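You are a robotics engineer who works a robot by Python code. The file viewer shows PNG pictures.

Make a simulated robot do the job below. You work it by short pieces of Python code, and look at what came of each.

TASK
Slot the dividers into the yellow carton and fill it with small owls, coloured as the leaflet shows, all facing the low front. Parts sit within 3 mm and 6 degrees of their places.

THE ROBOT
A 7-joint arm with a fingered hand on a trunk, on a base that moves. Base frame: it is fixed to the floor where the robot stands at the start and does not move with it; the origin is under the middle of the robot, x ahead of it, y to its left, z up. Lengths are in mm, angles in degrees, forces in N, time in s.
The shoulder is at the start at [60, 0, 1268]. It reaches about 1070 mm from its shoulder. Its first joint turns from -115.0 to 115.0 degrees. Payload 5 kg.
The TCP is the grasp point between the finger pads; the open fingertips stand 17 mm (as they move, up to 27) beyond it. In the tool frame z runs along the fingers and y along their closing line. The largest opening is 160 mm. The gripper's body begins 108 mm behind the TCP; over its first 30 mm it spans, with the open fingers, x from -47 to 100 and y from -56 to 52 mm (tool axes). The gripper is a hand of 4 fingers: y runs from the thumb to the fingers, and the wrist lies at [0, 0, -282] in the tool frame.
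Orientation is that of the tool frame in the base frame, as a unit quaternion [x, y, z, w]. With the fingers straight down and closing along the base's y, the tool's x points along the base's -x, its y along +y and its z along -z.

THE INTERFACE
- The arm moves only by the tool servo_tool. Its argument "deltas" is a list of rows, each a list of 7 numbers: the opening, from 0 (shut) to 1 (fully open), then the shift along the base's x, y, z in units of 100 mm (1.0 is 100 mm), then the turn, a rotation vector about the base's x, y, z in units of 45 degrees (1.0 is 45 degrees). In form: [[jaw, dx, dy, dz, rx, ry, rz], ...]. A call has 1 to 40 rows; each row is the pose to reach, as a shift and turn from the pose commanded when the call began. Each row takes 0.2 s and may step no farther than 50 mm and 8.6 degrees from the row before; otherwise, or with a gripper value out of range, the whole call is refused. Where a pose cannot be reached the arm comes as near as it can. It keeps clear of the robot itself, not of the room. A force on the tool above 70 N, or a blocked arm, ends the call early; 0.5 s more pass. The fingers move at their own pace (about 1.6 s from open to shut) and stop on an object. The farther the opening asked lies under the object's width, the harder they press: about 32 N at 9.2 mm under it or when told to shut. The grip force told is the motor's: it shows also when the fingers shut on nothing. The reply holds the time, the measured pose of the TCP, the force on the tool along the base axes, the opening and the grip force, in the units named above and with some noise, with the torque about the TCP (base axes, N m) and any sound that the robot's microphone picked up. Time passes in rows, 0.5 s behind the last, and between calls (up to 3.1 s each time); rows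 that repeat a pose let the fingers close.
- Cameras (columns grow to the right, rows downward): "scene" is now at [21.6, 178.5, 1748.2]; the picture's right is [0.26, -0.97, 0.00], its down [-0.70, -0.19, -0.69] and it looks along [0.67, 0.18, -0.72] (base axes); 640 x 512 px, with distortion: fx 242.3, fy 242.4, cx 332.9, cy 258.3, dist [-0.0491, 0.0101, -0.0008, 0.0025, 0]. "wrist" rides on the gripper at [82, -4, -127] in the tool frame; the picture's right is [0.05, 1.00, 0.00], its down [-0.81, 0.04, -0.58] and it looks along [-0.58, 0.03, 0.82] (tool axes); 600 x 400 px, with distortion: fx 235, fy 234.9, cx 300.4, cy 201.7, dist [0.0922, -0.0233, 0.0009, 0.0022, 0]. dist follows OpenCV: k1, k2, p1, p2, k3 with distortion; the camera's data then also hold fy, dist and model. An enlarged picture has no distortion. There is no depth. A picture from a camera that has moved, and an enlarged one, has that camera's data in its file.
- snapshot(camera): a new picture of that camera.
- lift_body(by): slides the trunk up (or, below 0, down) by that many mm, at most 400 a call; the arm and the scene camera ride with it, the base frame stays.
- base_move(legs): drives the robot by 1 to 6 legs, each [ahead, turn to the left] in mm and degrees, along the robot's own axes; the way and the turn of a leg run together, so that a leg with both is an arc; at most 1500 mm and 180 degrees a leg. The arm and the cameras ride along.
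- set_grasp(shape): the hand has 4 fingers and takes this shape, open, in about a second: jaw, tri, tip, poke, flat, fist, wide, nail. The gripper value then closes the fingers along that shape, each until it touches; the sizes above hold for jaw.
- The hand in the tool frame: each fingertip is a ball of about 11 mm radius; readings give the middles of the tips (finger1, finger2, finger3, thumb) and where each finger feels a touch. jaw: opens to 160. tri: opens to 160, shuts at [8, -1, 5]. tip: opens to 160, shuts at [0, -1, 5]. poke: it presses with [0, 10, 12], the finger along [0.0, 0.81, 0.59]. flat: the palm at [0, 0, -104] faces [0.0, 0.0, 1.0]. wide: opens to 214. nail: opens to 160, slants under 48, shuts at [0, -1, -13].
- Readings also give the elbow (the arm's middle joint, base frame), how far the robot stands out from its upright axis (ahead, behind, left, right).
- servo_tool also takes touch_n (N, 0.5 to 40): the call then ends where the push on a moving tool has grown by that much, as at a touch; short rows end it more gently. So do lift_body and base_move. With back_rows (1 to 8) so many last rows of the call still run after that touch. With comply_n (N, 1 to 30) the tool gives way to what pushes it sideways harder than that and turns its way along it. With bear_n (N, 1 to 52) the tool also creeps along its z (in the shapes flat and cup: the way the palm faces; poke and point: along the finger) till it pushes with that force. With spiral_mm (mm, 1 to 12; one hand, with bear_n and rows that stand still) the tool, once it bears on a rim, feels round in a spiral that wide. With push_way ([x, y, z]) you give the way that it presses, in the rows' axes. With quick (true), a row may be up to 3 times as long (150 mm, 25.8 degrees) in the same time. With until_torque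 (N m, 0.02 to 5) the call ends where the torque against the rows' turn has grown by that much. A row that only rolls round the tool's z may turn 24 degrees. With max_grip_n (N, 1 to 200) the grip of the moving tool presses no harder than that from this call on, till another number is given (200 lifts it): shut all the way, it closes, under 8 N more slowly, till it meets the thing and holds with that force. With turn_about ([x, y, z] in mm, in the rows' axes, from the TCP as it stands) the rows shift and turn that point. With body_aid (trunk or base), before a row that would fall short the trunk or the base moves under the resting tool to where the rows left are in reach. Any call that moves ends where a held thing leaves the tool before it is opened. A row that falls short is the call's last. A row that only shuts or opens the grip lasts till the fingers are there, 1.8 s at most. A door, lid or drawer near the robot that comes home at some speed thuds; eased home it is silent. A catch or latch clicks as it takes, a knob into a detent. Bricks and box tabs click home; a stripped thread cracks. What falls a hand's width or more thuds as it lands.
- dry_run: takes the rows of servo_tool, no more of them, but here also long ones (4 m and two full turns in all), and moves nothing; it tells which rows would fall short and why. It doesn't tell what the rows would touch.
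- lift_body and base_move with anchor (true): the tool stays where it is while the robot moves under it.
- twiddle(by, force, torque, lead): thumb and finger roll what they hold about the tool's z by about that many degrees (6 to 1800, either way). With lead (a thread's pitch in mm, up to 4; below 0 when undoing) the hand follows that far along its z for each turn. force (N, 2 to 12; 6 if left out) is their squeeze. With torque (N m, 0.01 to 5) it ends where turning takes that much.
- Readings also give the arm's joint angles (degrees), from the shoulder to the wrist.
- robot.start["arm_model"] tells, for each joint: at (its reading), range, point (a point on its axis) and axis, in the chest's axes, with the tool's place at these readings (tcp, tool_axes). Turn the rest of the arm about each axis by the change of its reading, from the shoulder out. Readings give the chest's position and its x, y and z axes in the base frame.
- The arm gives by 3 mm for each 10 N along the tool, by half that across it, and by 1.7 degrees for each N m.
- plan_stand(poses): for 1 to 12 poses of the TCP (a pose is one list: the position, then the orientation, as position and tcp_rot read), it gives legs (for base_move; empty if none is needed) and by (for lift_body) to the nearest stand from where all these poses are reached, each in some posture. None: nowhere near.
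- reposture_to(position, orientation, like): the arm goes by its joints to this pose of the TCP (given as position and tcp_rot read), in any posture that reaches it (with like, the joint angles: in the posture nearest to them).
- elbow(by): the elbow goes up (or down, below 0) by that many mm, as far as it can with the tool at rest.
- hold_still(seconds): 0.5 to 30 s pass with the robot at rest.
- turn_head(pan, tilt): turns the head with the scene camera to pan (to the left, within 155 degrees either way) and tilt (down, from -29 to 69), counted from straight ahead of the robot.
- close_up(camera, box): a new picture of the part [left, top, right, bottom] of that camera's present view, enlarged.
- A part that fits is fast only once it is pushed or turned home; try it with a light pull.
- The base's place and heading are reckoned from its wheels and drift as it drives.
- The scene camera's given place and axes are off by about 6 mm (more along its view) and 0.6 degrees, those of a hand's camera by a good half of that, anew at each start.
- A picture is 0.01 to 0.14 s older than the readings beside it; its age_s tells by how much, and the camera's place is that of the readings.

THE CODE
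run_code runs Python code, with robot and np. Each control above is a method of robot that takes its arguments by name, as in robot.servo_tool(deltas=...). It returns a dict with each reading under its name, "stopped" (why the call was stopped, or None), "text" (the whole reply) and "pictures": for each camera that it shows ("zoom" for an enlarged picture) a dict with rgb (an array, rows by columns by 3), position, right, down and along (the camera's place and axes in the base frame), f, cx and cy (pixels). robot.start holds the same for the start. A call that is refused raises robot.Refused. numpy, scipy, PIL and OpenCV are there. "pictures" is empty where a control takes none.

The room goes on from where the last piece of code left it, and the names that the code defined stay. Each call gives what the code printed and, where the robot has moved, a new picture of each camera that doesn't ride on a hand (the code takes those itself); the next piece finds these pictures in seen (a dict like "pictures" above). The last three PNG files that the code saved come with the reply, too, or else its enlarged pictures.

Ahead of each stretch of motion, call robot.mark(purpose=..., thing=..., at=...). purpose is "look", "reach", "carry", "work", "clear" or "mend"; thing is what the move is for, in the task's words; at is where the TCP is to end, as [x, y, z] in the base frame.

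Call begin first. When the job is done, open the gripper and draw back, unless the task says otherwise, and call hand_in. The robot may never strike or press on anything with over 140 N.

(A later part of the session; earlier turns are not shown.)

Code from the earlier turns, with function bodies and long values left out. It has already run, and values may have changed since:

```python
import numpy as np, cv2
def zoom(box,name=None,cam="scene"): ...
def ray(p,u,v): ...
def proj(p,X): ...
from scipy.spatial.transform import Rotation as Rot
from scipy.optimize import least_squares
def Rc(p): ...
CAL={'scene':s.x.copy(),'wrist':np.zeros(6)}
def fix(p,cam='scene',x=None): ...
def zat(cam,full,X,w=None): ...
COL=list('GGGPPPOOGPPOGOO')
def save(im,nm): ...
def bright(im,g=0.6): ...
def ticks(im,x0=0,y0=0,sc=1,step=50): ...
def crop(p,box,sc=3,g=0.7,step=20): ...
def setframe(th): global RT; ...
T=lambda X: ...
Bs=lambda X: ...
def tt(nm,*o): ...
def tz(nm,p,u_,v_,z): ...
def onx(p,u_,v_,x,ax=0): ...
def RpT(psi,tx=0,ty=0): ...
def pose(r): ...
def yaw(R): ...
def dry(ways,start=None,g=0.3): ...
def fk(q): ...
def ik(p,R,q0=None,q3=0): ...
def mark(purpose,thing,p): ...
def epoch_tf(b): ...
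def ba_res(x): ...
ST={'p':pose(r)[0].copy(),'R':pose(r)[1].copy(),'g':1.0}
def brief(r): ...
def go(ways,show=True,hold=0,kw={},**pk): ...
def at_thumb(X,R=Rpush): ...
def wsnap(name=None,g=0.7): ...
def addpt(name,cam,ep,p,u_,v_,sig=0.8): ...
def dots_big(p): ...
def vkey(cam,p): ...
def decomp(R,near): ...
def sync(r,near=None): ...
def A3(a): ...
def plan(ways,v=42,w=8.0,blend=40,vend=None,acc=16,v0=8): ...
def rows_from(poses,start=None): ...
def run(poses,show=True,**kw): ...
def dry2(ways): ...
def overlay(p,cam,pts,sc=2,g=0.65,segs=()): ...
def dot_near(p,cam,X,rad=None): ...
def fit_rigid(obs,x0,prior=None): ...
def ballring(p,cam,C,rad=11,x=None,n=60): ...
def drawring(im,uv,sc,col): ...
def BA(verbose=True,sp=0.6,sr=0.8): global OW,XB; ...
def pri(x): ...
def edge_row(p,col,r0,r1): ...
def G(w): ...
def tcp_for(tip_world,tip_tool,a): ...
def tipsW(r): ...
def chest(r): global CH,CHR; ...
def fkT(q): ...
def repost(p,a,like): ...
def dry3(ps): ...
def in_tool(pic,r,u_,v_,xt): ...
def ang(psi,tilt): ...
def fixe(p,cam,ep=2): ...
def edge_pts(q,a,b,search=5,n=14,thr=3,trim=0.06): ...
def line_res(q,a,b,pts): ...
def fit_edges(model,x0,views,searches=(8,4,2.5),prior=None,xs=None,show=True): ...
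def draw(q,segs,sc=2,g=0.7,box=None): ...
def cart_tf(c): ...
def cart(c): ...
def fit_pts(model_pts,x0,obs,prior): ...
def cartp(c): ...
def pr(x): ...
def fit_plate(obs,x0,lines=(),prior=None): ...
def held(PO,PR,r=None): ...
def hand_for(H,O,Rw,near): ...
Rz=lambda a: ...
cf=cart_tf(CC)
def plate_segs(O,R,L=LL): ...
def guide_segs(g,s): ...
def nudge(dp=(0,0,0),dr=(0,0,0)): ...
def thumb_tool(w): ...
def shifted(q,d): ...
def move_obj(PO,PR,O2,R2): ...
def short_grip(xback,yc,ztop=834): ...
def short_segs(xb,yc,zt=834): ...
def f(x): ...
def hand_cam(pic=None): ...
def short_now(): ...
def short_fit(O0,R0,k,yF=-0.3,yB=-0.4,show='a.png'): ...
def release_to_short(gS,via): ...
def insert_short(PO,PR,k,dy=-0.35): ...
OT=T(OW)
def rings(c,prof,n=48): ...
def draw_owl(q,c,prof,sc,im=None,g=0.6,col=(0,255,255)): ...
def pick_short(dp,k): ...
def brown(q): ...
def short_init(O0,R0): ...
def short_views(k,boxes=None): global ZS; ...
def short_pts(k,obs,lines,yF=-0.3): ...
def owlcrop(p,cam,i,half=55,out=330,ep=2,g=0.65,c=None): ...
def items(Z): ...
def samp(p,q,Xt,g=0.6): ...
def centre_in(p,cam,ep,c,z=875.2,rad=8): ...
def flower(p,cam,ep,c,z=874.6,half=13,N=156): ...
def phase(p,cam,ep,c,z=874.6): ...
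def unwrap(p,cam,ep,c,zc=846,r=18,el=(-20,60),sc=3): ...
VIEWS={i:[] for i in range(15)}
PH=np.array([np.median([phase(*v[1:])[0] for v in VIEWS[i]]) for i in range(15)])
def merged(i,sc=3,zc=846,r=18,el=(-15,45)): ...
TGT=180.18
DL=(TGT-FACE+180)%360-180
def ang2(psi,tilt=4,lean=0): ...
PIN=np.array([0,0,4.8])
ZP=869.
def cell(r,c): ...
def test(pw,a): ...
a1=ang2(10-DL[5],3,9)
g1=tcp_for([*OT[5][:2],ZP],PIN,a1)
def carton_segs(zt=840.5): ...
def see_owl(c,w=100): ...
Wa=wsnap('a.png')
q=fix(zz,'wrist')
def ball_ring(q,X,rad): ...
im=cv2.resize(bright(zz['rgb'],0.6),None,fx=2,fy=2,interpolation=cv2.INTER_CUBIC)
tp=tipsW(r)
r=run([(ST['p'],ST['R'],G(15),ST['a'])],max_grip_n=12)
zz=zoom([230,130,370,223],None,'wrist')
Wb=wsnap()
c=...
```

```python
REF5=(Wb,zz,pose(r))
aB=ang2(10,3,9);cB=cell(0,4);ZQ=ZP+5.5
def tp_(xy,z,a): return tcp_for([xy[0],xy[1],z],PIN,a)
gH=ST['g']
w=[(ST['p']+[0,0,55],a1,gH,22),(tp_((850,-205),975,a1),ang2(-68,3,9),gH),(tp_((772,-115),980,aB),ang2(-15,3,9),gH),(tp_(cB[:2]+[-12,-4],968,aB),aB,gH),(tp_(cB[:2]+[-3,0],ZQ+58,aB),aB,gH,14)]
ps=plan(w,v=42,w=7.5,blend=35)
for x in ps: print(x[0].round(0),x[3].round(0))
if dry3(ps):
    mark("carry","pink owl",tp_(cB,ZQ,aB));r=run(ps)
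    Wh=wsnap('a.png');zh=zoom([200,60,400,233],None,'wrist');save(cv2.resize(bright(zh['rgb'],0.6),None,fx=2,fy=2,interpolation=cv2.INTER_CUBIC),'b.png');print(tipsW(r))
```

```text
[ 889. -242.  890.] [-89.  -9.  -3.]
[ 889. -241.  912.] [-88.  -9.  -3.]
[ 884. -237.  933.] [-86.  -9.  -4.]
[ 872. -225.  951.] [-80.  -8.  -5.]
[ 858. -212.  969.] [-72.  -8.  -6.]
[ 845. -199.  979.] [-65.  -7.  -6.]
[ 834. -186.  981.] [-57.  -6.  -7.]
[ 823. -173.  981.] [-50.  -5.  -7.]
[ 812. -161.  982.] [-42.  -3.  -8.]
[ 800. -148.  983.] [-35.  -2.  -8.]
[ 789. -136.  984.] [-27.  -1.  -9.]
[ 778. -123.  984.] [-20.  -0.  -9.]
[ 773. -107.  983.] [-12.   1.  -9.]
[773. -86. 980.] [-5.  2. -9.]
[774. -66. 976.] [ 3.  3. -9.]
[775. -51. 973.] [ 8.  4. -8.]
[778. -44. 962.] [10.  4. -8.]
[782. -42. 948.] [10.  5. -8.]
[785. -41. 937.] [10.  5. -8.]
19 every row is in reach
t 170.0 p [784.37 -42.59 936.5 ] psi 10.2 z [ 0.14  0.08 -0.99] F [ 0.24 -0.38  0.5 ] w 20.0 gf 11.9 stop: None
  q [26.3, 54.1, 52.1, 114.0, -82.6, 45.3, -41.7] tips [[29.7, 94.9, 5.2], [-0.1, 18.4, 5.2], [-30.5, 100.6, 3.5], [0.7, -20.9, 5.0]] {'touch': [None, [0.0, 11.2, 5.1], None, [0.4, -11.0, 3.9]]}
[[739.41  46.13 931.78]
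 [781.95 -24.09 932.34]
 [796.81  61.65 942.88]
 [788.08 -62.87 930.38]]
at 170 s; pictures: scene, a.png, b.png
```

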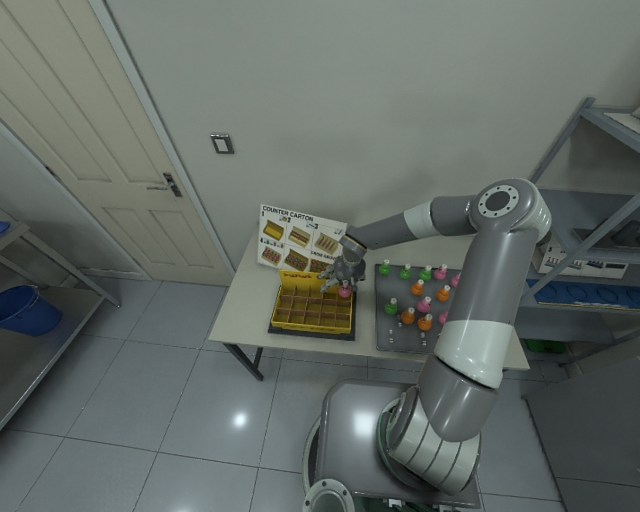

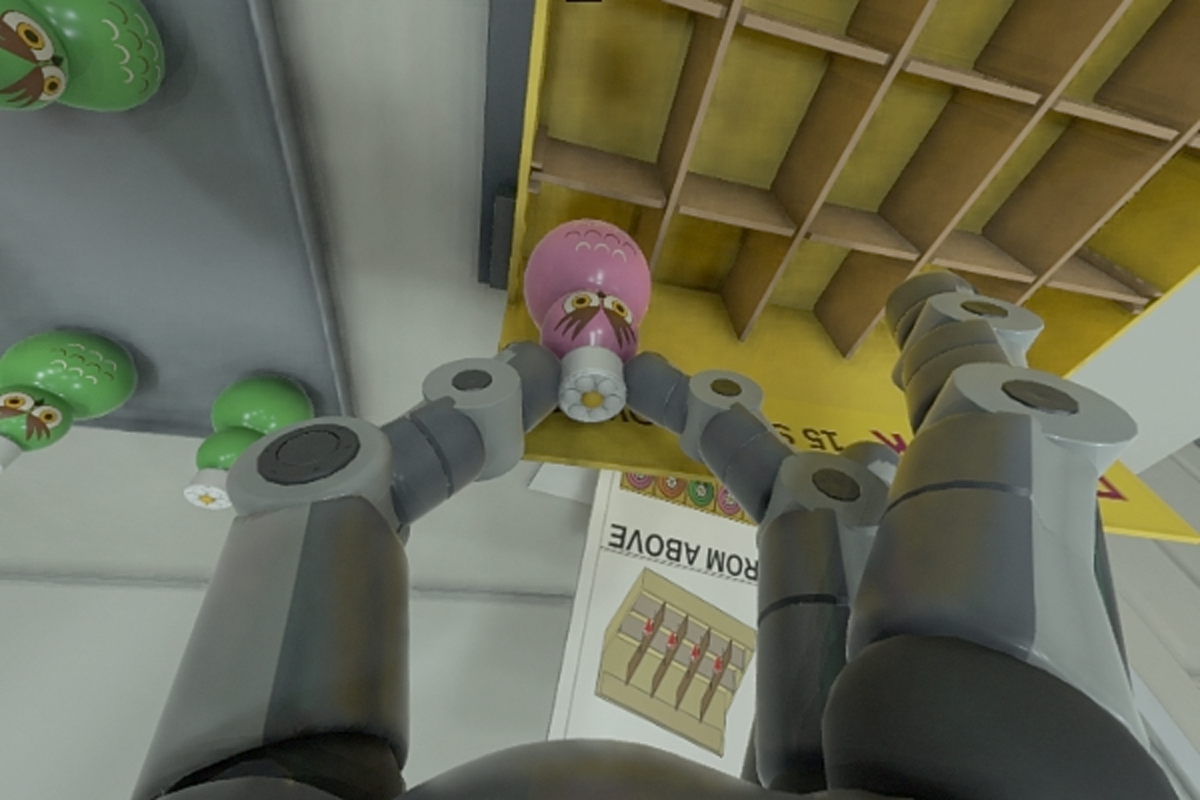

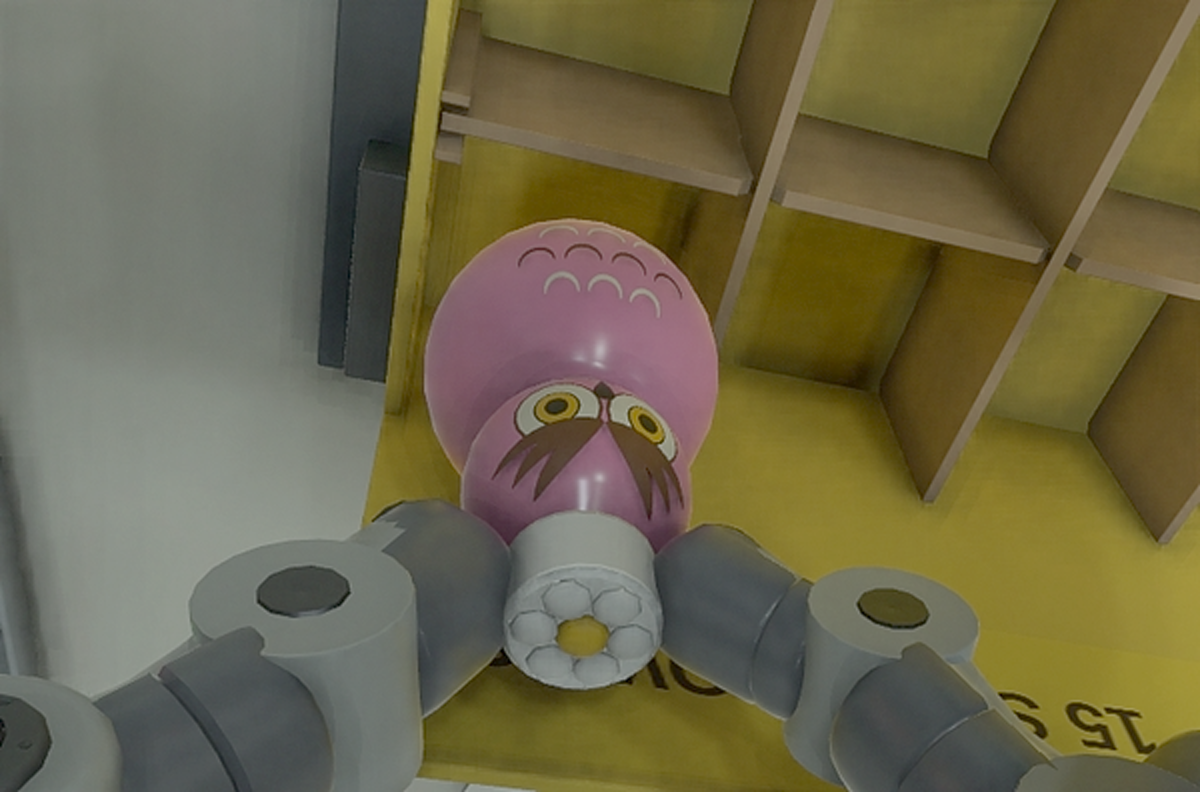

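```python
from scipy.ndimage import map_coordinates, gaussian_filter
HUE={'P':165,'G':52,'O':14}
def body_edge(p,q,Cw,rad,axis,span=105,srch=5,nn=31):
    """edge points of the body's outline on the side away from the head"""
    X=Bs(Cw);d=X-q['position'];L_=np.linalg.norm(d);d/=L_
    e1=-Bs(axis);e1-=d*(e1@d);e1/=np.linalg.norm(e1);e2=np.cross(d,e1)
    im=gaussian_filter(p['rgb'].astype(float),(1,1,0));chrom=im/np.maximum(im.sum(-1,keepdims=True),30)
    out=[];rr=np.arange(-srch,srch+.01,0.1);k=L_/np.sqrt(L_*L_-rad*rad)
    for a in np.radians(np.linspace(-span,span,nn)):
        uv=proj(q,X+(rad*k+rr[:,None])*(np.cos(a)*e1+np.sin(a)*e2))
        if (uv<2).any() or (uv[:,0]>im.shape[1]-3).any() or (uv[:,1]>im.shape[0]-3).any(): continue
        v=np.stack([map_coordinates(chrom[...,c_],[uv[:,1],uv[:,0]],order=1) for c_ in range(3)],-1)
        g_=np.linalg.norm(v[6:]-v[:-6],axis=1);j=int(np.argmax(g_))
        if g_[j]>0.025: out.append(uv[j+3])
    return np.array(out)
def cone_fit(q,uv,d0,al0):
    D=np.array([ray(q,*x)[1] for x in uv]);e1=np.cross(d0,[0,0,1.]);e1/=np.linalg.norm(e1);e2=np.cross(d0,e1)
    def dd(x): v=d0+x[0]*e1+x[1]*e2;return v/np.linalg.norm(v)
    s=least_squares(lambda x:200*(np.arccos(D@dd(x))-x[2]),[0,0,al0],loss='cauchy',f_scale=0.3)
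    return dd(s.x),s.x[2],s.fun
res=[]
for i in (2,3,4,6,7,8,9,10,11,13,14):
    for v in VIEWS[i]:
        if v[0][0]!='w': continue
        _,p,cam,ep,c=v;q=fixe(p,cam,ep);Cw=np.array([c[0],c[1],808.])
        uv=body_edge(p,q,Cw,26.5,np.array([0,0,1.]))
        d0=Bs(Cw)-q['position'];L_=np.linalg.norm(d0);d,al,f=cone_fit(q,uv,d0/L_,26.5/L_)
        o=T(q['position']);dT=T(d);t_=((Cw-o)[:2]@dT[:2])/(dT[:2]@dT[:2]);X=o+t_*dT
        print(i,v[0],len(uv),(X-Cw).round(1),'R %.2f'%(t_*np.sin(al)),'res %.2f'%np.median(abs(f)),'view %.0f'%np.degrees(np.arccos(-dT[2])))
q=fix(REF5[0],'wrist');c=centre_in(REF5[1],'wrist',2,OT[5]);Cw=np.array([c[0],c[1],808.])
uv=body_edge(REF5[0],q,Cw,26.5,np.array([0,0,1.]));d0=Bs(Cw)-q['position'];L_=np.linalg.norm(d0);d,al,f=cone_fit(q,uv,d0/L_,26.5/L_)
o=T(q['position']);dT=T(d);t_=((Cw-o)[:2]@dT[:2])/(dT[:2]@dT[:2]);X=o+t_*dT;print('ref',(X-Cw).round(1),t_*np.sin(al))
```

```text
2 w1 31 [-0.   0.2  0.4] R 26.25 res 0.02 view 40
2 w2 27 [-0.   0.3  0.5] R 26.19 res 0.03 view 46
3 w1 30 [0.  0.2 0.3] R 26.53 res 0.08 view 41
3 w2 23 [0.  0.2 0. ] R 26.53 res 0.09 view 46
4 w1 31 [ 0.  0. -0.] R 26.80 res 0.05 view 38
4 w2 21 [0.  0.2 0.3] R 26.65 res 0.08 view 44
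6 w1 31 [-0.   0.1  0.7] R 26.41 res 0.04 view 33
6 w2 25 [-0.   0.1  0.7] R 26.44 res 0.03 view 40
7 w1 31 [0.  0.1 0.2] R 26.55 res 0.06 view 28
7 w2 23 [0.  0.2 0.6] R 26.38 res 0.03 view 36
8 w1 31 [-0.2 -0.3 -0.5] R 26.10 res 0.13 view 27
8 w2 25 [-0.1 -0.2 -0. ] R 26.12 res 0.07 view 34
9 w1 31 [ 0.1 -0.1  0.6] R 26.85 res 0.07 view 23
9 w2 25 [-0.   0.  -0.1] R 26.62 res 0.09 view 31
10 w1 31 [-0. -0. -0.] R 26.83 res 0.03 view 12
10 w2 24 [ 0.   0.  -0.2] R 26.85 res 0.03 view 22
11 w1 31 [ 0.1  0.1 -0.3] R 26.63 res 0.06 view 20
11 w2 24 [0.1 0.1 0.5] R 26.81 res 0.06 view 25
13 w1 31 [-0.1  0.1  1.4] R 26.57 res 0.05 view 25
13 w2 24 [-0.2  0.2  0.8] R 26.47 res 0.05 view 30
14 w1 31 [ 0.2 -0.1  1.7] R 26.66 res 0.07 view 16
14 w2 23 [ 0.  -0.   0.6] R 26.53 res 0.11 view 22
ref [-1.  -0.1 -2.8] 26.604764635249406
at 170 s; pictures: none, as the robot has not moved
```

```python
LB=66.9;RB=26.55
def held_owl(z_,ptool,Rtool,hz):
    """dot D and body centre B (table frame of this picture); hz: dot's height over the pinch point"""
    q=fix(z_,'wrist');pin=ptool+Rtool@PIN
    D=centre_in(z_,'wrist',2,pin,z=pin[2]+hz,rad=8)
    o=T(q['position']);B=D-[0,0,LB]
    for it in range(2):
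        uv=body_edge(z_,q,B,RB,(D-B)/LB,span=95,srch=5 if it==0 else 2.5)
        d0=Bs(B)-q['position'];L_=np.linalg.norm(d0);d,al,f=cone_fit(q,uv,d0/L_,RB/L_);d=T(d)
        b_=(D-o)@d;t_=b_+np.sqrt(b_*b_-((D-o)@(D-o)-LB*LB));B=o+t_*d
    ph=phase(z_,'wrist',2,D,z=D[2]-0.6)[0]
    return dict(D=D,B=B,R=t_*np.sin(al),res=np.median(abs(f)),n=len(uv),yaw=(ph+30-TGT+30)%60-30,uv=uv)
def topview(p,z=840.5,xr=(-100,100),yr=(-165,165),sc=4,cam='wrist',g=0.7):
    q=fix(p,cam);xs=np.arange(xr[1],xr[0],-1/sc);ys=np.arange(yr[1],yr[0],-1/sc)
    o=cf(0,0,z);ex=cf(1,0,z)-o;ey=cf(0,1,z)-o
    X=o+xs[:,None,None]*ex+ys[None,:,None]*ey
    im=samp(p,q,X,g);im[((X-T(q['position']))@T(q['along']))<15]=0
    return im,xs,ys
def cc_(X): 
    o=cf(0,0,0);return np.array([(X-o)@(cf(1,0,0)-o),(X-o)@(cf(0,1,0)-o),X[2]])
def show_top(p,xr,yr,sc=8,pts=(),cam='wrist'):
    im,xs,ys=topview(p,xr=xr,yr=yr,sc=sc,cam=cam)
    px=lambda x,y:(int(round((yr[1]-y)*sc)),int(round((xr[1]-x)*sc)))
    for x in (31.15,-31.15,92.1,-92.1): cv2.line(im,px(x,155),px(x,-155),(0,255,255),1)
    for y in (93.15,30.85,-31.45,-93.75,155,-155): cv2.line(im,px(92.1,y),px(-92.1,y),(0,255,255),1)
    for X in pts:
        c=cc_(X);cv2.circle(im,px(c[0],c[1]),int(RB*sc),(255,0,0),1);cv2.circle(im,px(c[0],c[1]),3,(255,0,0),-1)
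    return im
p_,R_=pose(r);H_=held_owl(zh,p_,R_,875.2-(874.4-4.8))
print({k:v for k,v in H_.items() if k!='uv'});print('cell',cB,'cmd pin',ST['p']+ST['R']@PIN)
save(show_top(zh,(10,100),(-165,-20),sc=9,pts=[H_['B']]),'a.png')
save(show_top(Wh,(-45,100),(-165,45),sc=6,pts=[H_['B']]),'b.png')
```

```text
{'D': array([788.29, -38.97, 937.36]), 'B': array([786.18, -39.94, 870.5 ]), 'R': np.float64(26.87097030274016), 'res': np.float64(0.07068164411973554), 'n': 31, 'yaw': np.float64(0.30228532964660815)}
cell [788.33 -40.4    0.  ] cmd pin [785.33 -40.4  932.5 ]
at 170 s; pictures: a.png, b.png
```

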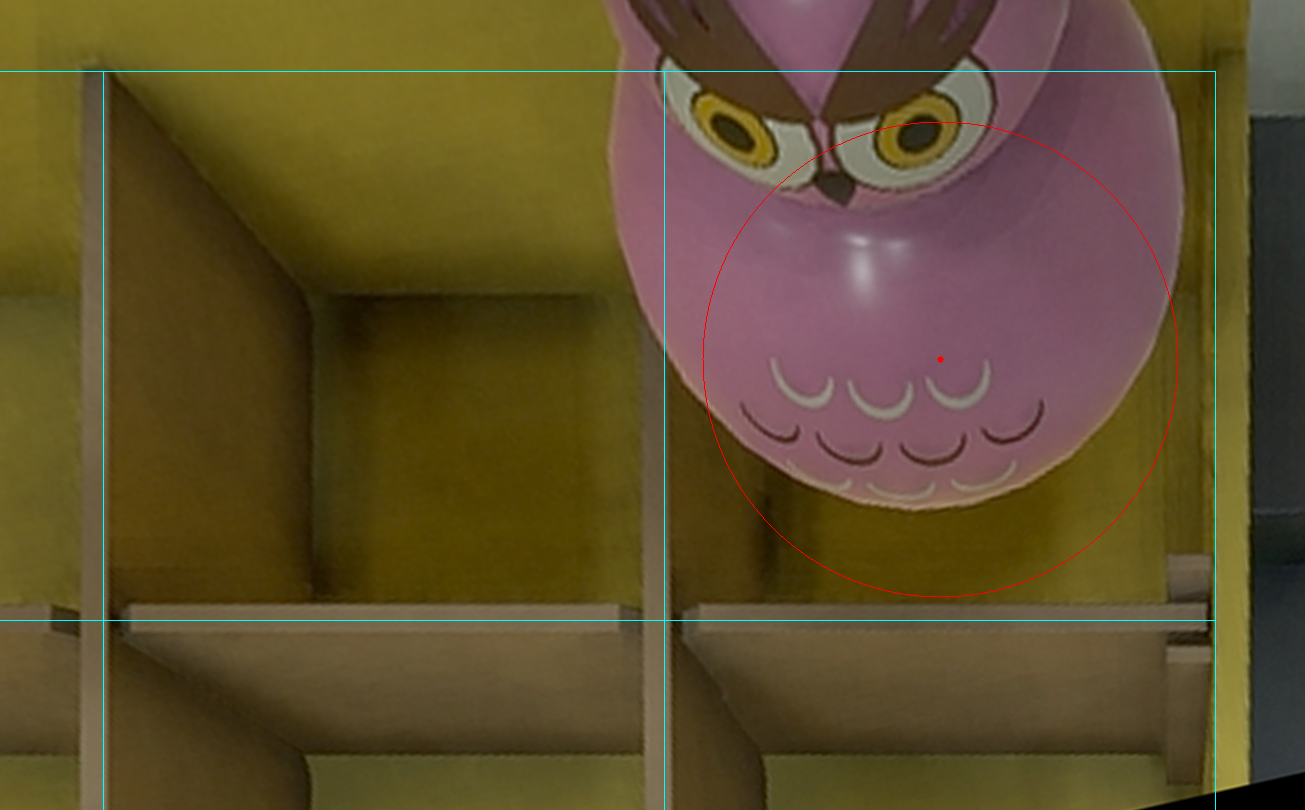

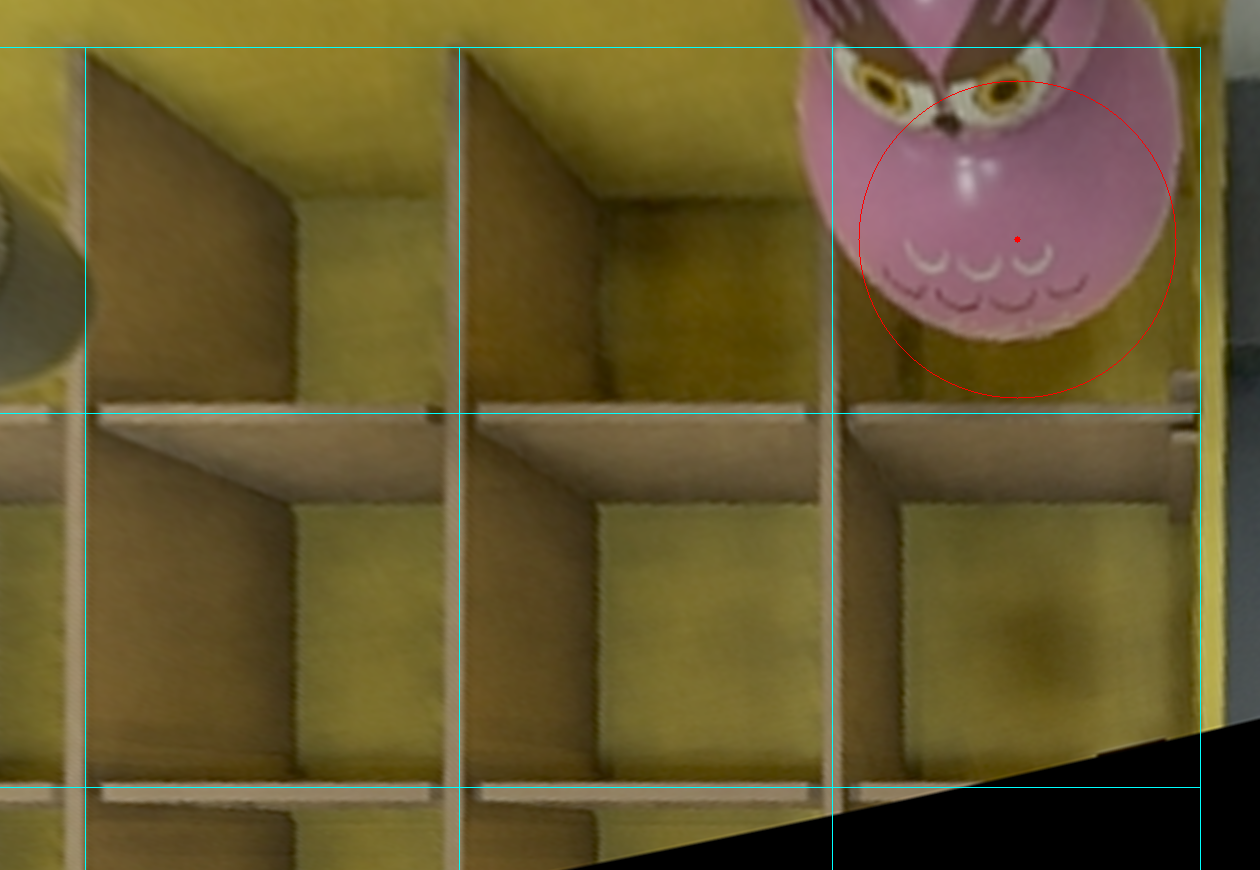

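```python
RCT=np.array([[0.05,1.0,0.0],[-0.81,0.04,-0.58],[-0.58,0.03,0.82]]).T
CAMT=np.array([82,-4,-127.])+RCT@CAL['wrist'][3:];print(CAMT)
XL=[31.15,-31.15];YL=[93.45,31.15,-31.15,-93.45];XC=[62.3,0,-62.3];YC=[124.6,62.3,0,-62.3,-124.6]
def divider_offsets(p,cam='wrist',z=840.5):
    q=fix(p,cam);o=cf(0,0,z);ex=cf(1,0,z)-o;ey=cf(0,1,z)-o;cc=cc_(T(q['position']))
    im=gaussian_filter(p['rgb'].astype(np.float32),(0.7,0.7,0));hsv=cv2.cvtColor(np.clip(im,0,255).astype(np.uint8),cv2.COLOR_RGB2HSV)
    t=np.arange(-4,4.01,0.1);out=[]
    for axis,lines,cells in ((0,XL,YC),(1,YL,XC)):
        for L0 in lines:
            sg=np.sign(L0-cc[axis])
            for c0 in cells:
                for dl in (-18,-9,0,9,18):
                    a=L0+sg*(1.5+t);b=c0+dl+np.array([-2,-1,0,1,2.])
                    X=o+(a[:,None,None]*ex+b[None,:,None]*ey if axis==0 else a[:,None,None]*ey+b[None,:,None]*ex)
                    Xb=X.reshape(-1,3)@RT.T
                    if (((Xb-q['position'])@q['along'])<30).any(): continue
                    uv=proj(q,Xb)
                    if (uv<1).any() or (uv[:,0]>im.shape[1]-2).any() or (uv[:,1]>im.shape[0]-2).any(): continue
                    v=np.stack([map_coordinates(im[...,k],[uv[:,1],uv[:,0]],order=1) for k in range(3)],-1).reshape(len(t),5,3).mean(1)
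                    f=v[:,2]+0.5*(v[:,0]-v[:,1])-0.25*v[:,1];g_=f[:-6]-f[6:];j=int(np.argmax(g_[9:-9]))+12
                    ci,co=v[j-12],v[min(j+12,len(t)-1)]
                    hi=cv2.cvtColor(np.clip(np.array([[ci,co]])*2,0,255).astype(np.uint8),cv2.COLOR_RGB2HSV)[0].astype(int)
                    if 10<=hi[0,0]<=20 and 60<hi[0,1]<160 and 21<=hi[1,0]<=34 and hi[1,1]>110 and g_[j-3]>2:
                        out.append((axis,L0,c0+dl,sg*t[j]))
    return np.array(out)
def cell_in(pics,rc,verbose=True):
    E=np.vstack([e for e in (divider_offsets(p) for p in pics) if len(e)]);c=np.array([XC[rc[0]],YC[rc[1]]]);off=[]
    for axis in (0,1):
        e=E[E[:,0]==axis];d=np.hypot(e[:,1]-c[axis],e[:,2]-c[1-axis]);e=e[d<max(110,np.sort(d)[min(len(d)-1,11)]+.1)]
        med={L0:(round(float(np.median(e[e[:,1]==L0,3])),2),int((e[:,1]==L0).sum())) for L0 in np.unique(e[:,1])}
        if verbose: print('  axis',axis,med)
        off.append(np.mean([m for m,n_ in med.values() if n_>=3] or [np.median(e[:,3])]))
    return cf(c[0]+off[0],c[1]+off[1],0),off
def tool_of(z_): 
    q=fix(z_,'wrist');return T(q['position'])-ST['R']@CAMT
for z_ in (zh,Wh): print(cell_in([z_],(0,4)))
print('tool by cam',tool_of(zh),'cmd',ST['p'],' ref',T(fix(REF5[1],'wrist')['position'])-RpT(*a1)@CAMT,g1)
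H_=held_owl(zh,tool_of(zh),ST['R'],6.2);print({k:v for k,v in H_.items() if k!='uv'})
```

```text
[  83.16   -0.77 -123.91]
  axis 0 {np.float64(31.15): (0.2, 10)}
  axis 1 {np.float64(-93.45): (0.55, 4), np.float64(-31.15): (0.6, 7)}
(array([788.53, -39.53,   0.  ]), [np.float64(0.2), np.float64(0.575)])
  axis 0 {np.float64(-31.15): (-0.7, 3), np.float64(31.15): (0.1, 9)}
  axis 1 {np.float64(-93.45): (0.05, 6), np.float64(-31.15): (0.4, 6)}
(array([788.03, -39.88,   0.  ]), [np.float64(-0.3), np.float64(0.225)])
tool by cam [784.02 -40.31 940.17] cmd [784.64 -40.78 937.23]  ref [ 888.89 -242.89  875.48] [ 889.48 -241.69  873.73]
{'D': array([784.35, -39.95, 941.64]), 'B': array([783.78, -40.52, 874.74]), 'R': np.float64(26.233796080049288), 'res': np.float64(0.07590369931569918), 'n': 31, 'yaw': np.float64(0.4298062195344414)}
at 170 s; pictures: none, as the robot has not moved
```

```python
HZ=875.2-(T(fix(REF5[1],'wrist')['position'])-RpT(*a1)@CAMT+RpT(*a1)@PIN)[2];print(HZ)
H_=held_owl(zh,tool_of(zh),ST['R'],HZ);print({k:v for k,v in H_.items() if k!='uv'})
def incam(z_,X): q=fix(z_,'wrist');return Rc(q).T@(Bs(X)-q['position'])
R1=RpT(*a1);t1=T(fix(REF5[0],'wrist')['position'])-R1@CAMT
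H0=held_owl(REF5[0],t1,R1,HZ);print({k:v for k,v in H0.items() if k!='uv'})
print(incam(REF5[0],H0['D']),incam(REF5[0],H0['B']));print(incam(zh,H_['D']),incam(zh,H_['B']))
def correction(z_,H_,ctr):
    """commanded pose that stands the held owl upright, square, over ctr, at the present height"""
    u_=(H_['D']-H_['B'])/LB
    Rr=Rot.from_euler('z',-H_['yaw'],degrees=True)*Rot.from_rotvec(np.cross(u_,[0,0,1.]))
    t_=tool_of(z_);B2=np.array([ctr[0],ctr[1],H_['B'][2]]);t2=B2+Rr.apply(t_-H_['B'])
    print('  turn',np.degrees(Rr.as_rotvec()).round(1),'shift',(t2-t_).round(1))
    return ST['p']+t2-t_,decomp(Rr.as_matrix()@ST['R'],ST['a'][0])
ctr,_=cell_in([zh],(0,4));pc,ac=correction(zh,H_,ctr);print(pc+RpT(*ac)@PIN,ac)
```

```text
4.451389906443069
{'D': array([785.96, -39.55, 939.89]), 'B': array([784.78, -40.28, 873.01]), 'R': np.float64(26.494492429753773), 'res': np.float64(0.0650574559160122), 'n': 31, 'yaw': np.float64(0.3731049996786737)}
code122:10: RuntimeWarning: invalid value encountered in sqrt
  b_=(D-o)@d;t_=b_+np.sqrt(b_*b_-((D-o)@(D-o)-LB*LB));B=o+t_*d
Traceback (most recent call last):
  File "code124", line 5, in <module>
    H0=held_owl(REF5[0],t1,R1,HZ);print({k:v for k,v in H0.items() if k!='uv'})
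  File "code122", line 9, in held_owl
    d0=Bs(B)-q['position'];L_=np.linalg.norm(d0);d,al,f=cone_fit(q,uv,d0/L_,RB/L_);d=T(d)
                                                        ~~~~~~~~^^^^^^^^^^^^^^^^^^
  File "code121", line 19, in cone_fit
    s=least_squares(lambda x:200*(np.arccos(D@dd(x))-x[2]),[0,0,al0],loss='cauchy',f_scale=0.3)
ValueError: Initial guess is outside of provided bounds
at 170 s; pictures: none, as the robot has not moved
```

```python
def correction(z_,H_,ctr):
    """commanded pose that stands the held owl upright, square, over ctr, at the present height"""
    u_=(H_['D']-H_['B'])/LB
    Rr=Rot.from_euler('z',-H_['yaw'],degrees=True)*Rot.from_rotvec(np.cross(u_,[0,0,1.]))
    t_=tool_of(z_);B2=np.array([ctr[0],ctr[1],H_['B'][2]]);t2=B2+Rr.apply(t_-H_['B'])
    print('  turn',np.degrees(Rr.as_rotvec()).round(1),'shift',(t2-t_).round(1))
    return ST['p']+t2-t_,decomp(Rr.as_matrix()@ST['R'],ST['a'][0])
ctr,_=cell_in([zh],(0,4));pc,ac=correction(zh,H_,ctr);pin=pc+RpT(*ac)@PIN;print(pin,ac)
pin[0]-=0.4
ps=plan([(tp_(pin,ZQ+46,ac),ac,gH,8),(tp_(pin,ZQ+6,ac),ac,gH,12)],v=12,blend=6,vend=5)
r=run(ps)
if not r['stopped'] and abs(T(r['wrist_force'])[2])<2:
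    r=go([(tp_(pin,ZQ-5,ac),ac,gH,2.5)],v=2.5,v0=2.5,vend=2.5,kw=dict(touch_n=2))
print(tipsW(r),'pin z',(pose(r)[0]+pose(r)[1]@PIN)[2])
Wh=wsnap('a.png');zh2=zoom([200,60,400,233],None,'wrist');save(cv2.resize(bright(zh2['rgb'],0.6),None,fx=2,fy=2,interpolation=cv2.INTER_CUBIC),'b.png')
```

```text
axis 0 {np.float64(31.15): (0.2, 10)}
  axis 1 {np.float64(-93.45): (0.55, 4), np.float64(-31.15): (0.6, 7)}
  turn [ 0.6 -1.  -0.4] shift [ 2.6  0.  -0. ]
[787.98 -40.32 932.49] [ 9.62  5.08 -9.39]
t 171.7 p [786.5  -41.78 885.2 ] psi 10.0 z [ 0.16  0.09 -0.98] F [-0.43 -0.32  0.5 ] w 20.0 gf 11.6 stop: None
  q [23.3, 58.8, 46.7, 113.3, -90.5, 39.7, -33.1] tips [[29.7, 94.9, 5.2], [-0.1, 18.4, 5.2], [-30.5, 100.6, 3.5], [0.7, -20.9, 5.0]] {'touch': [None, [0.3, 11.2, 4.6], None, [-0.1, -11.2, 4.3]]}
t 173.0 p [786.32 -40.15 880.2 ] psi 10.0 z [ 0.16  0.09 -0.98] F [-0.29 -0.87  0.9 ] w 20.1 gf 11.7 stop: stopped in row 4: the force on the tool changed by as much as was asked; the commanded pose now lies on the row's line, as far along as the tool got
  q [22.9, 59.3, 46.2, 113.0, -91.0, 39.4, -32.5] tips [[29.7, 94.9, 5.2], [-0.1, 18.4, 5.2], [-30.5, 100.6, 3.5], [-0.4, -21.4, 2.1]] {'touch': [None, [0.7, 11.2, 5.2], None, [0.5, -10.7, 3.5]]}
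[[741.76  48.79 875.81]
 [784.04 -21.58 876.23]
 [799.    63.96 888.17]
 [790.77 -60.93 876.89]] pin z 875.4804596919521
at 173 s; pictures: scene, a.png, b.png
```

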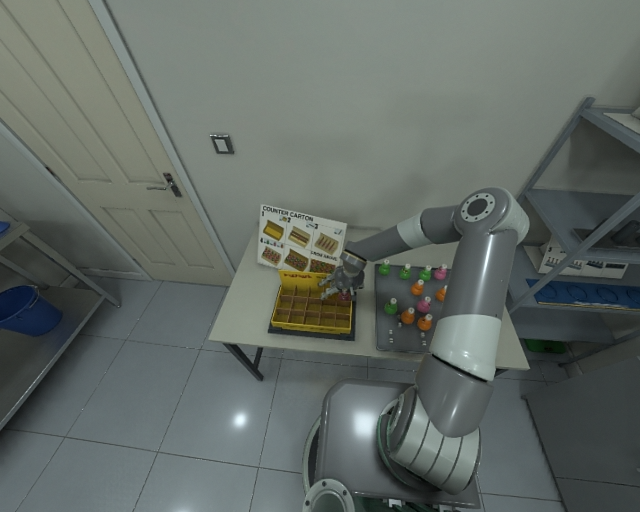

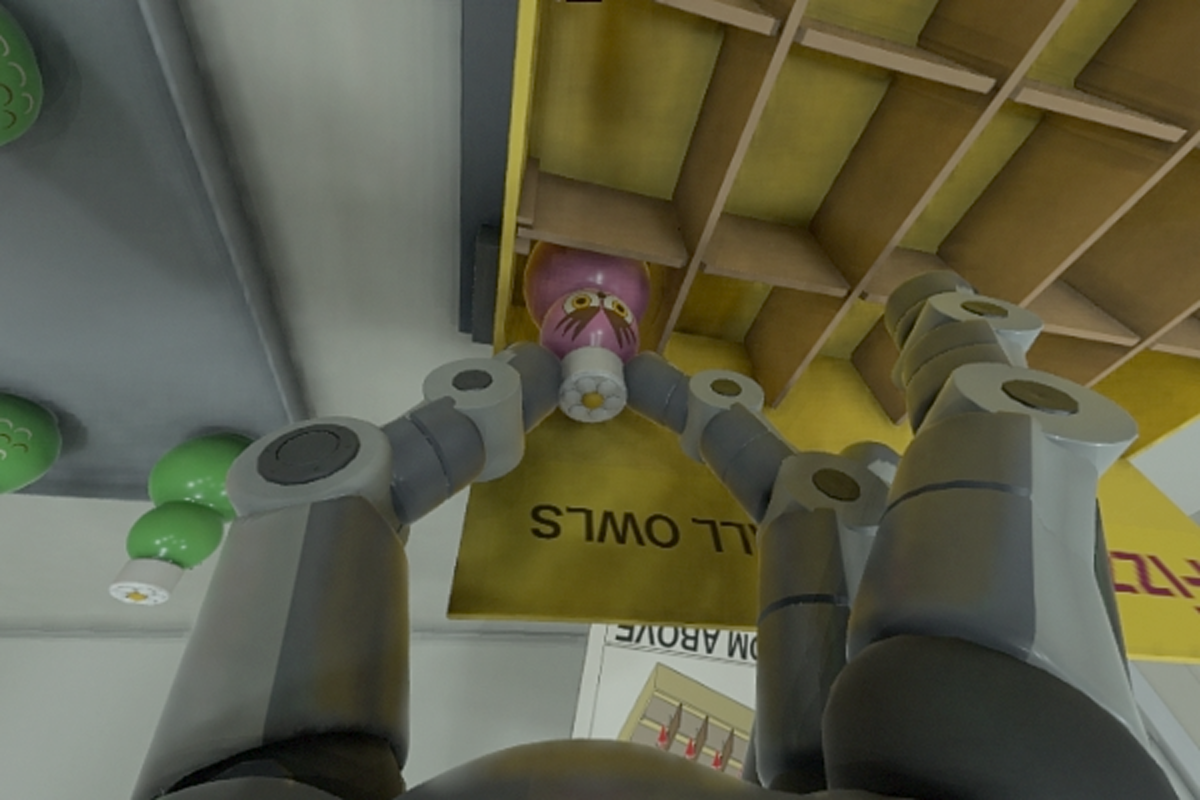

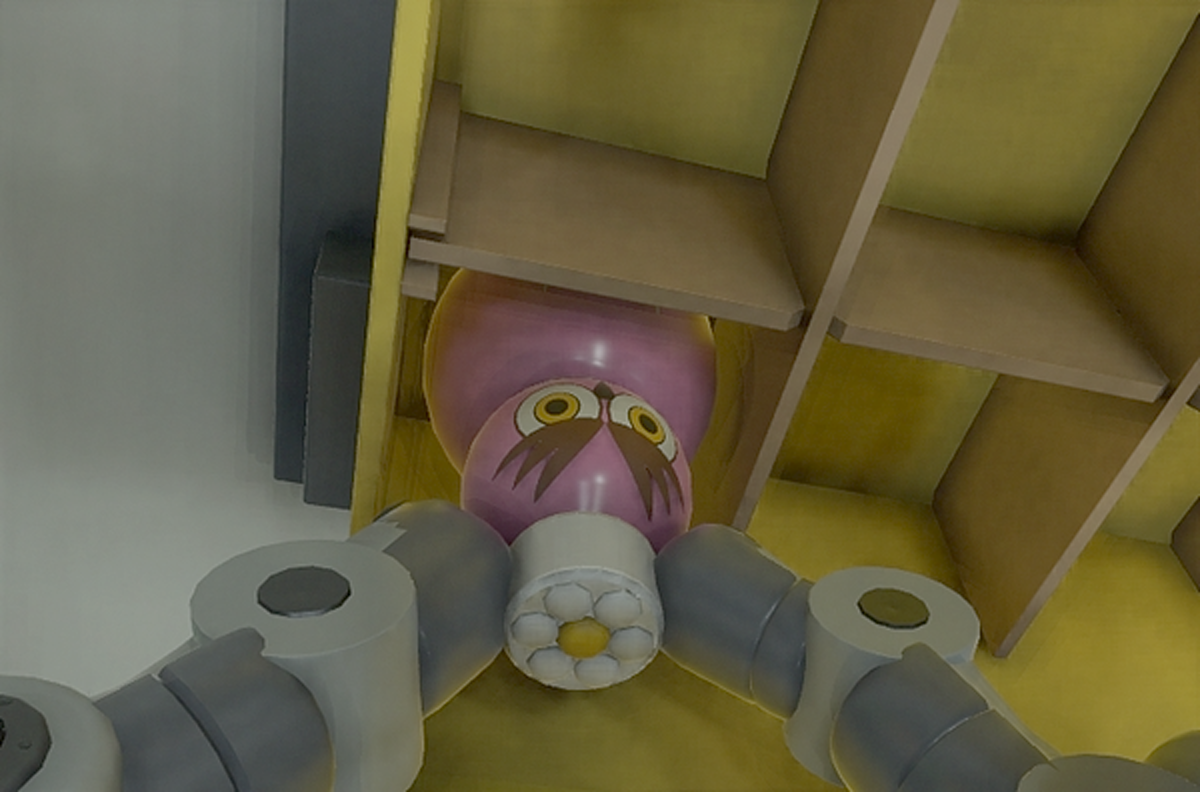

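```python
ZD=881.2
ctr,_=cell_in([zh2],(0,4));D=centre_in(zh2,'wrist',2,cB,z=ZD);print('dot-cell',D-ctr,'yaw',(phase(zh2,'wrist',2,D,z=ZD-.6)[0]+30-TGT+30)%60-30,'dot z by hand',(tool_of(zh2)+ST['R']@PIN)[2]+HZ,'cmd pin',ST['p']+ST['R']@PIN)
def in_tool(p,R,u_,v_,x):
    q=fix(p,'wrist');o,d=ray(q,u_/2-.25,v_/2-.25);dt=R.T@T(d);return (CAMT+dt*(x-CAMT[0])/dt[0]).round(1)
for nm,u_,v_,x in [('f2 dist',725,387,12),('f2 mid',836,484,13),('th dist',472,380,14),('th mid',309,455,15),('f1 dist',983,309,42),('f1 mid',1040,397,43)]: print(nm,in_tool(Wh,ST['R'],u_,v_,x))
for nm,u_,v_,x in [('f2 dist',743,390,12),('f2 mid',857,490,13),('th dist',423,379,14),('th mid',253,467,15),('f1 dist',1122,338,42),('f1 mid',1118,420,43)]: print('open',nm,in_tool(Wa,R1,u_,v_,x))
for nm,(u_,v_),(u2,v2),x in [('f2 dist r',(725,387),(762,392),11),('f2 mid r',(836,484),(780,474),12),('th dist r',(472,380),(422,385),13),('th mid r',(309,455),(228,478),14)]: print(nm,np.linalg.norm(in_tool(Wh,ST['R'],u_,v_,x)-in_tool(Wh,ST['R'],u2,v2,x)))
```

```text
axis 0 {np.float64(31.15): (2.0, 3)}
  axis 1 {np.float64(-93.45): (0.2, 6), np.float64(-31.15): (0.2, 5)}
dot-cell [  0.26   0.55 881.2 ] yaw -0.22053855826197832 dot z by hand 881.4924272257523 cmd pin [787.08 -39.72 875.48]
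f2 dist [ 12.   37.6 -11.5]
f2 mid [ 13.   52.7 -49.6]
th dist [ 14.  -32.  -17.5]
th mid [ 15.  -56.8 -50. ]
f1 dist [ 42.   85.6 -21.6]
f1 mid [ 43.   69.7 -59.1]
open f2 dist [ 12.   43.1 -10.7]
open f2 mid [ 13.   57.2 -49.8]
open th dist [ 14.  -44.8 -16.7]
open th mid [ 15.  -65.2 -53.1]
open f1 dist [ 42.  106.5 -31.6]
open f1 mid [ 43.   77.9 -63.2]
f2 dist r 10.143470806385752
f2 mid r 11.414026458704225
th dist r 12.52836781069266
th mid r 13.00845878649734
at 173 s; pictures: none, as the robot has not moved
```

```python
print(tool_of(zh2),ST['p'],D)
save(show_top(zh2,(0,100),(-165,-20),sc=9,pts=[D]),'a.png')
print(cell_in([Wh],(0,4)))
```

```text
[786.8  -40.64 881.76] [786.32 -40.15 880.2 ] [790.59 -39.34 881.2 ]
  axis 0 {np.float64(-31.15): (1.1, 3), np.float64(31.15): (2.0, 5)}
  axis 1 {np.float64(-93.45): (-0.1, 6), np.float64(-31.15): (-0.1, 6)}
(array([789.88, -40.2 ,   0.  ]), [np.float64(1.55), np.float64(-0.1)])
at 173 s; pictures: a.png
```

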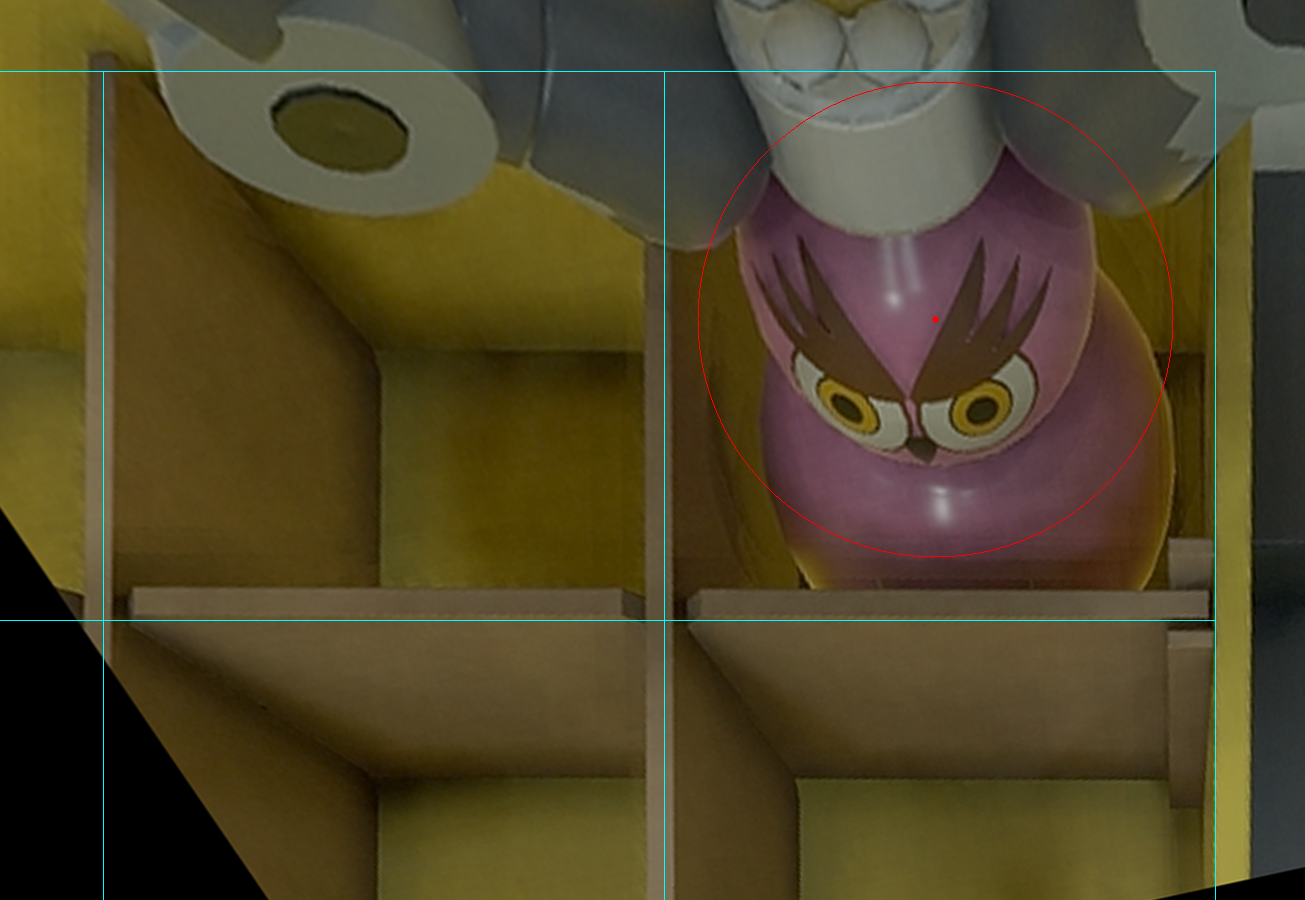

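```python
ZQ=875.3
def hand_pts(w,side):
    fy=8.6+0.52*w;ty=-(8.0+0.66*w) if w<34 else -(13.4+0.5*w)
    ch=[([[0,fy,5.5],[0,fy+19,-11.5],[0,52.7+.75*(fy-18.4),-49.6],[0,38,-100]],[11,11.5,12.5,13]),
        ([[0,ty,4],[0,ty-10.5,-17.3],[0,-56.8+.55*(ty+20.9),-51],[0,-32,-100]],[13,14,14.5,15])]
    for s_ in side:
        for x in (30,-30): ch.append(([[x,94+30*s_,5-19*s_],[x,85+21*s_,-21.6-10*s_],[x,69.7+8*s_,-59-4*s_],[x,45,-100]],[11,11.5,12.5,13]))
    P_=[];R_=[]
    for pts,rs in ch:
        pts=np.array(pts,float)
        for k in range(3):
            for t in np.linspace(0,1,5): P_.append(pts[k]*(1-t)+pts[k+1]*t);R_.append(rs[k]*(1-t)+rs[k+1]*t)
    P_+=[[0,0,-150],[85,-4,-125]];R_+=[62,25]
    return np.array(P_,float),np.array(R_,float)
def d_owl(P_,c):
    """distance of points to an owl whose dot is at c"""
    h_=np.hypot(P_[:,0]-c[0],P_[:,1]-c[1]);z=P_[:,2]-c[2]
    cap=np.hypot(np.maximum(h_-11.3,0),np.maximum(np.maximum(z+0.2,-13.7-z),0))
    return np.minimum(cap,np.minimum(np.hypot(h_,z+29.2)-18.3,np.hypot(h_,z+LB)-RB))
def d_box(P_,lo,hi): return np.linalg.norm(np.maximum(np.maximum(np.array(lo)-P_,P_-np.array(hi)),0),axis=1)
def gaps(p,R,w,owls,side=(0,0.5,1),held=False):
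    P_,r_=hand_pts(w,side);P_=p+P_@R.T;out={}
    out['header']=(d_box(P_,(817.7,-75,780),(821.5,243,938))-r_).min()
    if held:
        pin=p+R@PIN;Q=pin+np.array([[0,0,-23.],[0,0,-60.7],[14,0,-78],[-14,0,-78],[0,14,-78],[0,-14,-78]]);rq=np.array([18.3,RB,6,6,6,6])
        out['owl-header']=(d_box(Q,(817.7,-75,780),(821.5,243,938))-rq).min()
        P_=np.vstack([P_,Q]);r_=np.r_[r_,rq]
    for k,c in owls.items(): out[k]=(d_owl(P_,c)-r_).min()
    return out
def path_gaps(ps,owls,side=(0,0.5,1),held=False,start=None):
    best={};prev=start or (ST['p'],ST['R'],ST['g'])
    for x in ps:
        for t in (0.5,1):
            R=(Rot.from_matrix(prev[1])*Rot.from_rotvec(t*Rot.from_matrix(prev[1].T@x[1]).as_rotvec())).as_matrix();p=prev[0]*(1-t)+x[0]*t
            for k,v in gaps(p,R,max(20,160*x[2]),owls,side,held).items():
                if k not in best or v<best[k][0]: best[k]=(round(float(v),1),p.round(0).tolist())
        prev=x
    return sorted([(v[0],k,v[1]) for k,v in best.items()],key=lambda t:t[0])[:4]
PAT=['OPGOP','PGOPG','GOPGO']
TRAY={i:OT[i].copy() for i in range(15) if i!=5};BOX={(0,4):cell(0,4)+[0,0,ZD]}
order=[(0,3),(0,2),(0,1),(0,0)]+[(1,c) for c in (4,3,2,1,0)]+[(2,c) for c in (4,3,2,1,0)]
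from functools import lru_cache
def reach_of(p,R): return np.linalg.norm(p-282*R[:,2]-[275,-199,1268])
@lru_cache(None)
def pick_gap(i,psi,lean):
    a=ang2(psi,3,lean);p=tp_(OT[i],ZP,a);R=RpT(*a)
    g_=gaps(p,R,34,{k:OT[k] for k in range(15) if k not in (i,5)},side=(0.4,0.7,1));return g_,reach_of(p,R)
opts={};bx=dict(BOX)
for rc in order:
    o=[]
    for psi in ([10] if rc[0]==0 else range(-240,76,15)):
        lean=9 if rc[0]==0 else 0;a=ang2(psi,3,lean);g_=min(gaps(tp_(cell(*rc),ZQ,a),RpT(*a),32,bx).values())
        if g_>(5 if rc[0]==0 else 6.5): o.append((psi,lean,round(g_,1)))
    opts[rc]=o;bx[rc]=cell(*rc)+[0,0,ZD];print(rc,[(x[0],float(x[2])) for x in o])
beam=[(0,frozenset([5]),10,(0,4),[])]
for rc in order:
    nb={}
    for cost,used,ps_,prc,hist in beam:
        for i in range(15):
            if i in used or COL[i]!=PAT[rc[0]][rc[1]]: continue
            for psi,lean,gq in opts[rc]:
                for k in (-1,0,1):
                    pp=psi-(DL[i]+360*k)
                    if not -235<pp<45: continue
                    g_,rch=pick_gap(i,round(pp,1),lean);gp=min(v for kk,v in g_.items() if kk not in used)
                    if gp<6 or rch>768: continue
                    d1=np.linalg.norm((cell(*prc)-OT[i])[:2]);d2=np.linalg.norm((cell(*rc)-OT[i])[:2])
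                    c_=cost+max(d1/42,abs(pp-ps_)/7.5)+max(d2/42,abs(psi-pp)/7.5)+0.02*(abs(pp-ps_)+abs(psi-pp))+0.3*max(0,11-gp)+0.3*max(0,11-gq)+0.1*max(0,rch-740)
                    key=(used|{i},psi)
                    if key not in nb or c_<nb[key][0]: nb[key]=(c_,used|{i},psi,rc,hist+[(rc,i,round(pp,1),psi,lean,round(float(gp),1),float(gq),round(rch))])
    beam=sorted(nb.values(),key=lambda x:x[0])[:1500]
SEQ=beam[0][4];print(beam[0][0])
for s_ in SEQ: print(COL[s_[1]],s_)
```

```text
(0, 3) []
(0, 2) []
(0, 1) []
(0, 0) []
(1, 4) [(-240, 11.6), (-225, 20.3), (-210, 26.1), (-195, 33.2), (-180, 41.0), (-165, 36.2), (-150, 19.9), (0, 15.3), (15, 34.4), (30, 27.3), (45, 20.5), (60, 11.8)]
(1, 3) [(-240, 11.6), (-225, 20.3), (-210, 13.5), (30, 11.6), (45, 20.3), (60, 11.8)]
(1, 2) [(-240, 11.6), (-225, 20.3), (-210, 12.3), (30, 11.6), (45, 20.3), (60, 11.8)]
(1, 1) [(-240, 11.6), (-225, 20.3), (-210, 12.3), (30, 11.6), (45, 20.3), (60, 11.8)]
(1, 0) [(-240, 11.6), (-225, 20.3), (-210, 12.3), (-30, 11.8), (30, 11.6), (45, 20.3), (60, 11.8)]
(2, 4) [(-240, 11.6), (-225, 20.3), (-210, 26.1), (-195, 33.2), (-180, 41.0), (-165, 36.2), (-150, 30.1), (-135, 22.9), (-120, 12.3), (-45, 7.7), (0, 15.3), (15, 34.4), (30, 27.3), (45, 20.5), (60, 11.8)]
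(2, 3) [(-240, 11.6), (-225, 20.3), (-210, 13.5), (-135, 7.9), (-45, 7.7), (30, 11.6), (45, 20.3), (60, 11.8)]
(2, 2) [(-240, 11.6), (-225, 20.3), (-210, 12.3), (-135, 7.7), (-45, 7.7), (30, 11.6), (45, 20.3), (60, 11.8)]
(2, 1) [(-240, 11.6), (-225, 20.3), (-210, 12.3), (-135, 7.7), (-45, 7.7), (30, 11.6), (45, 20.3), (60, 11.8)]
(2, 0) [(-240, 11.6), (-225, 20.3), (-210, 12.3), (-135, 7.7), (-60, 11.7), (-45, 20.5), (-30, 11.8), (30, 11.6), (45, 20.3), (60, 11.8)]
Traceback (most recent call last):
  File "code128", line 72, in <module>
    SEQ=beam[0][4];print(beam[0][0])
        ~~~~^^^
IndexError: list index out of range
at 173 s; pictures: none, as the robot has not moved
```

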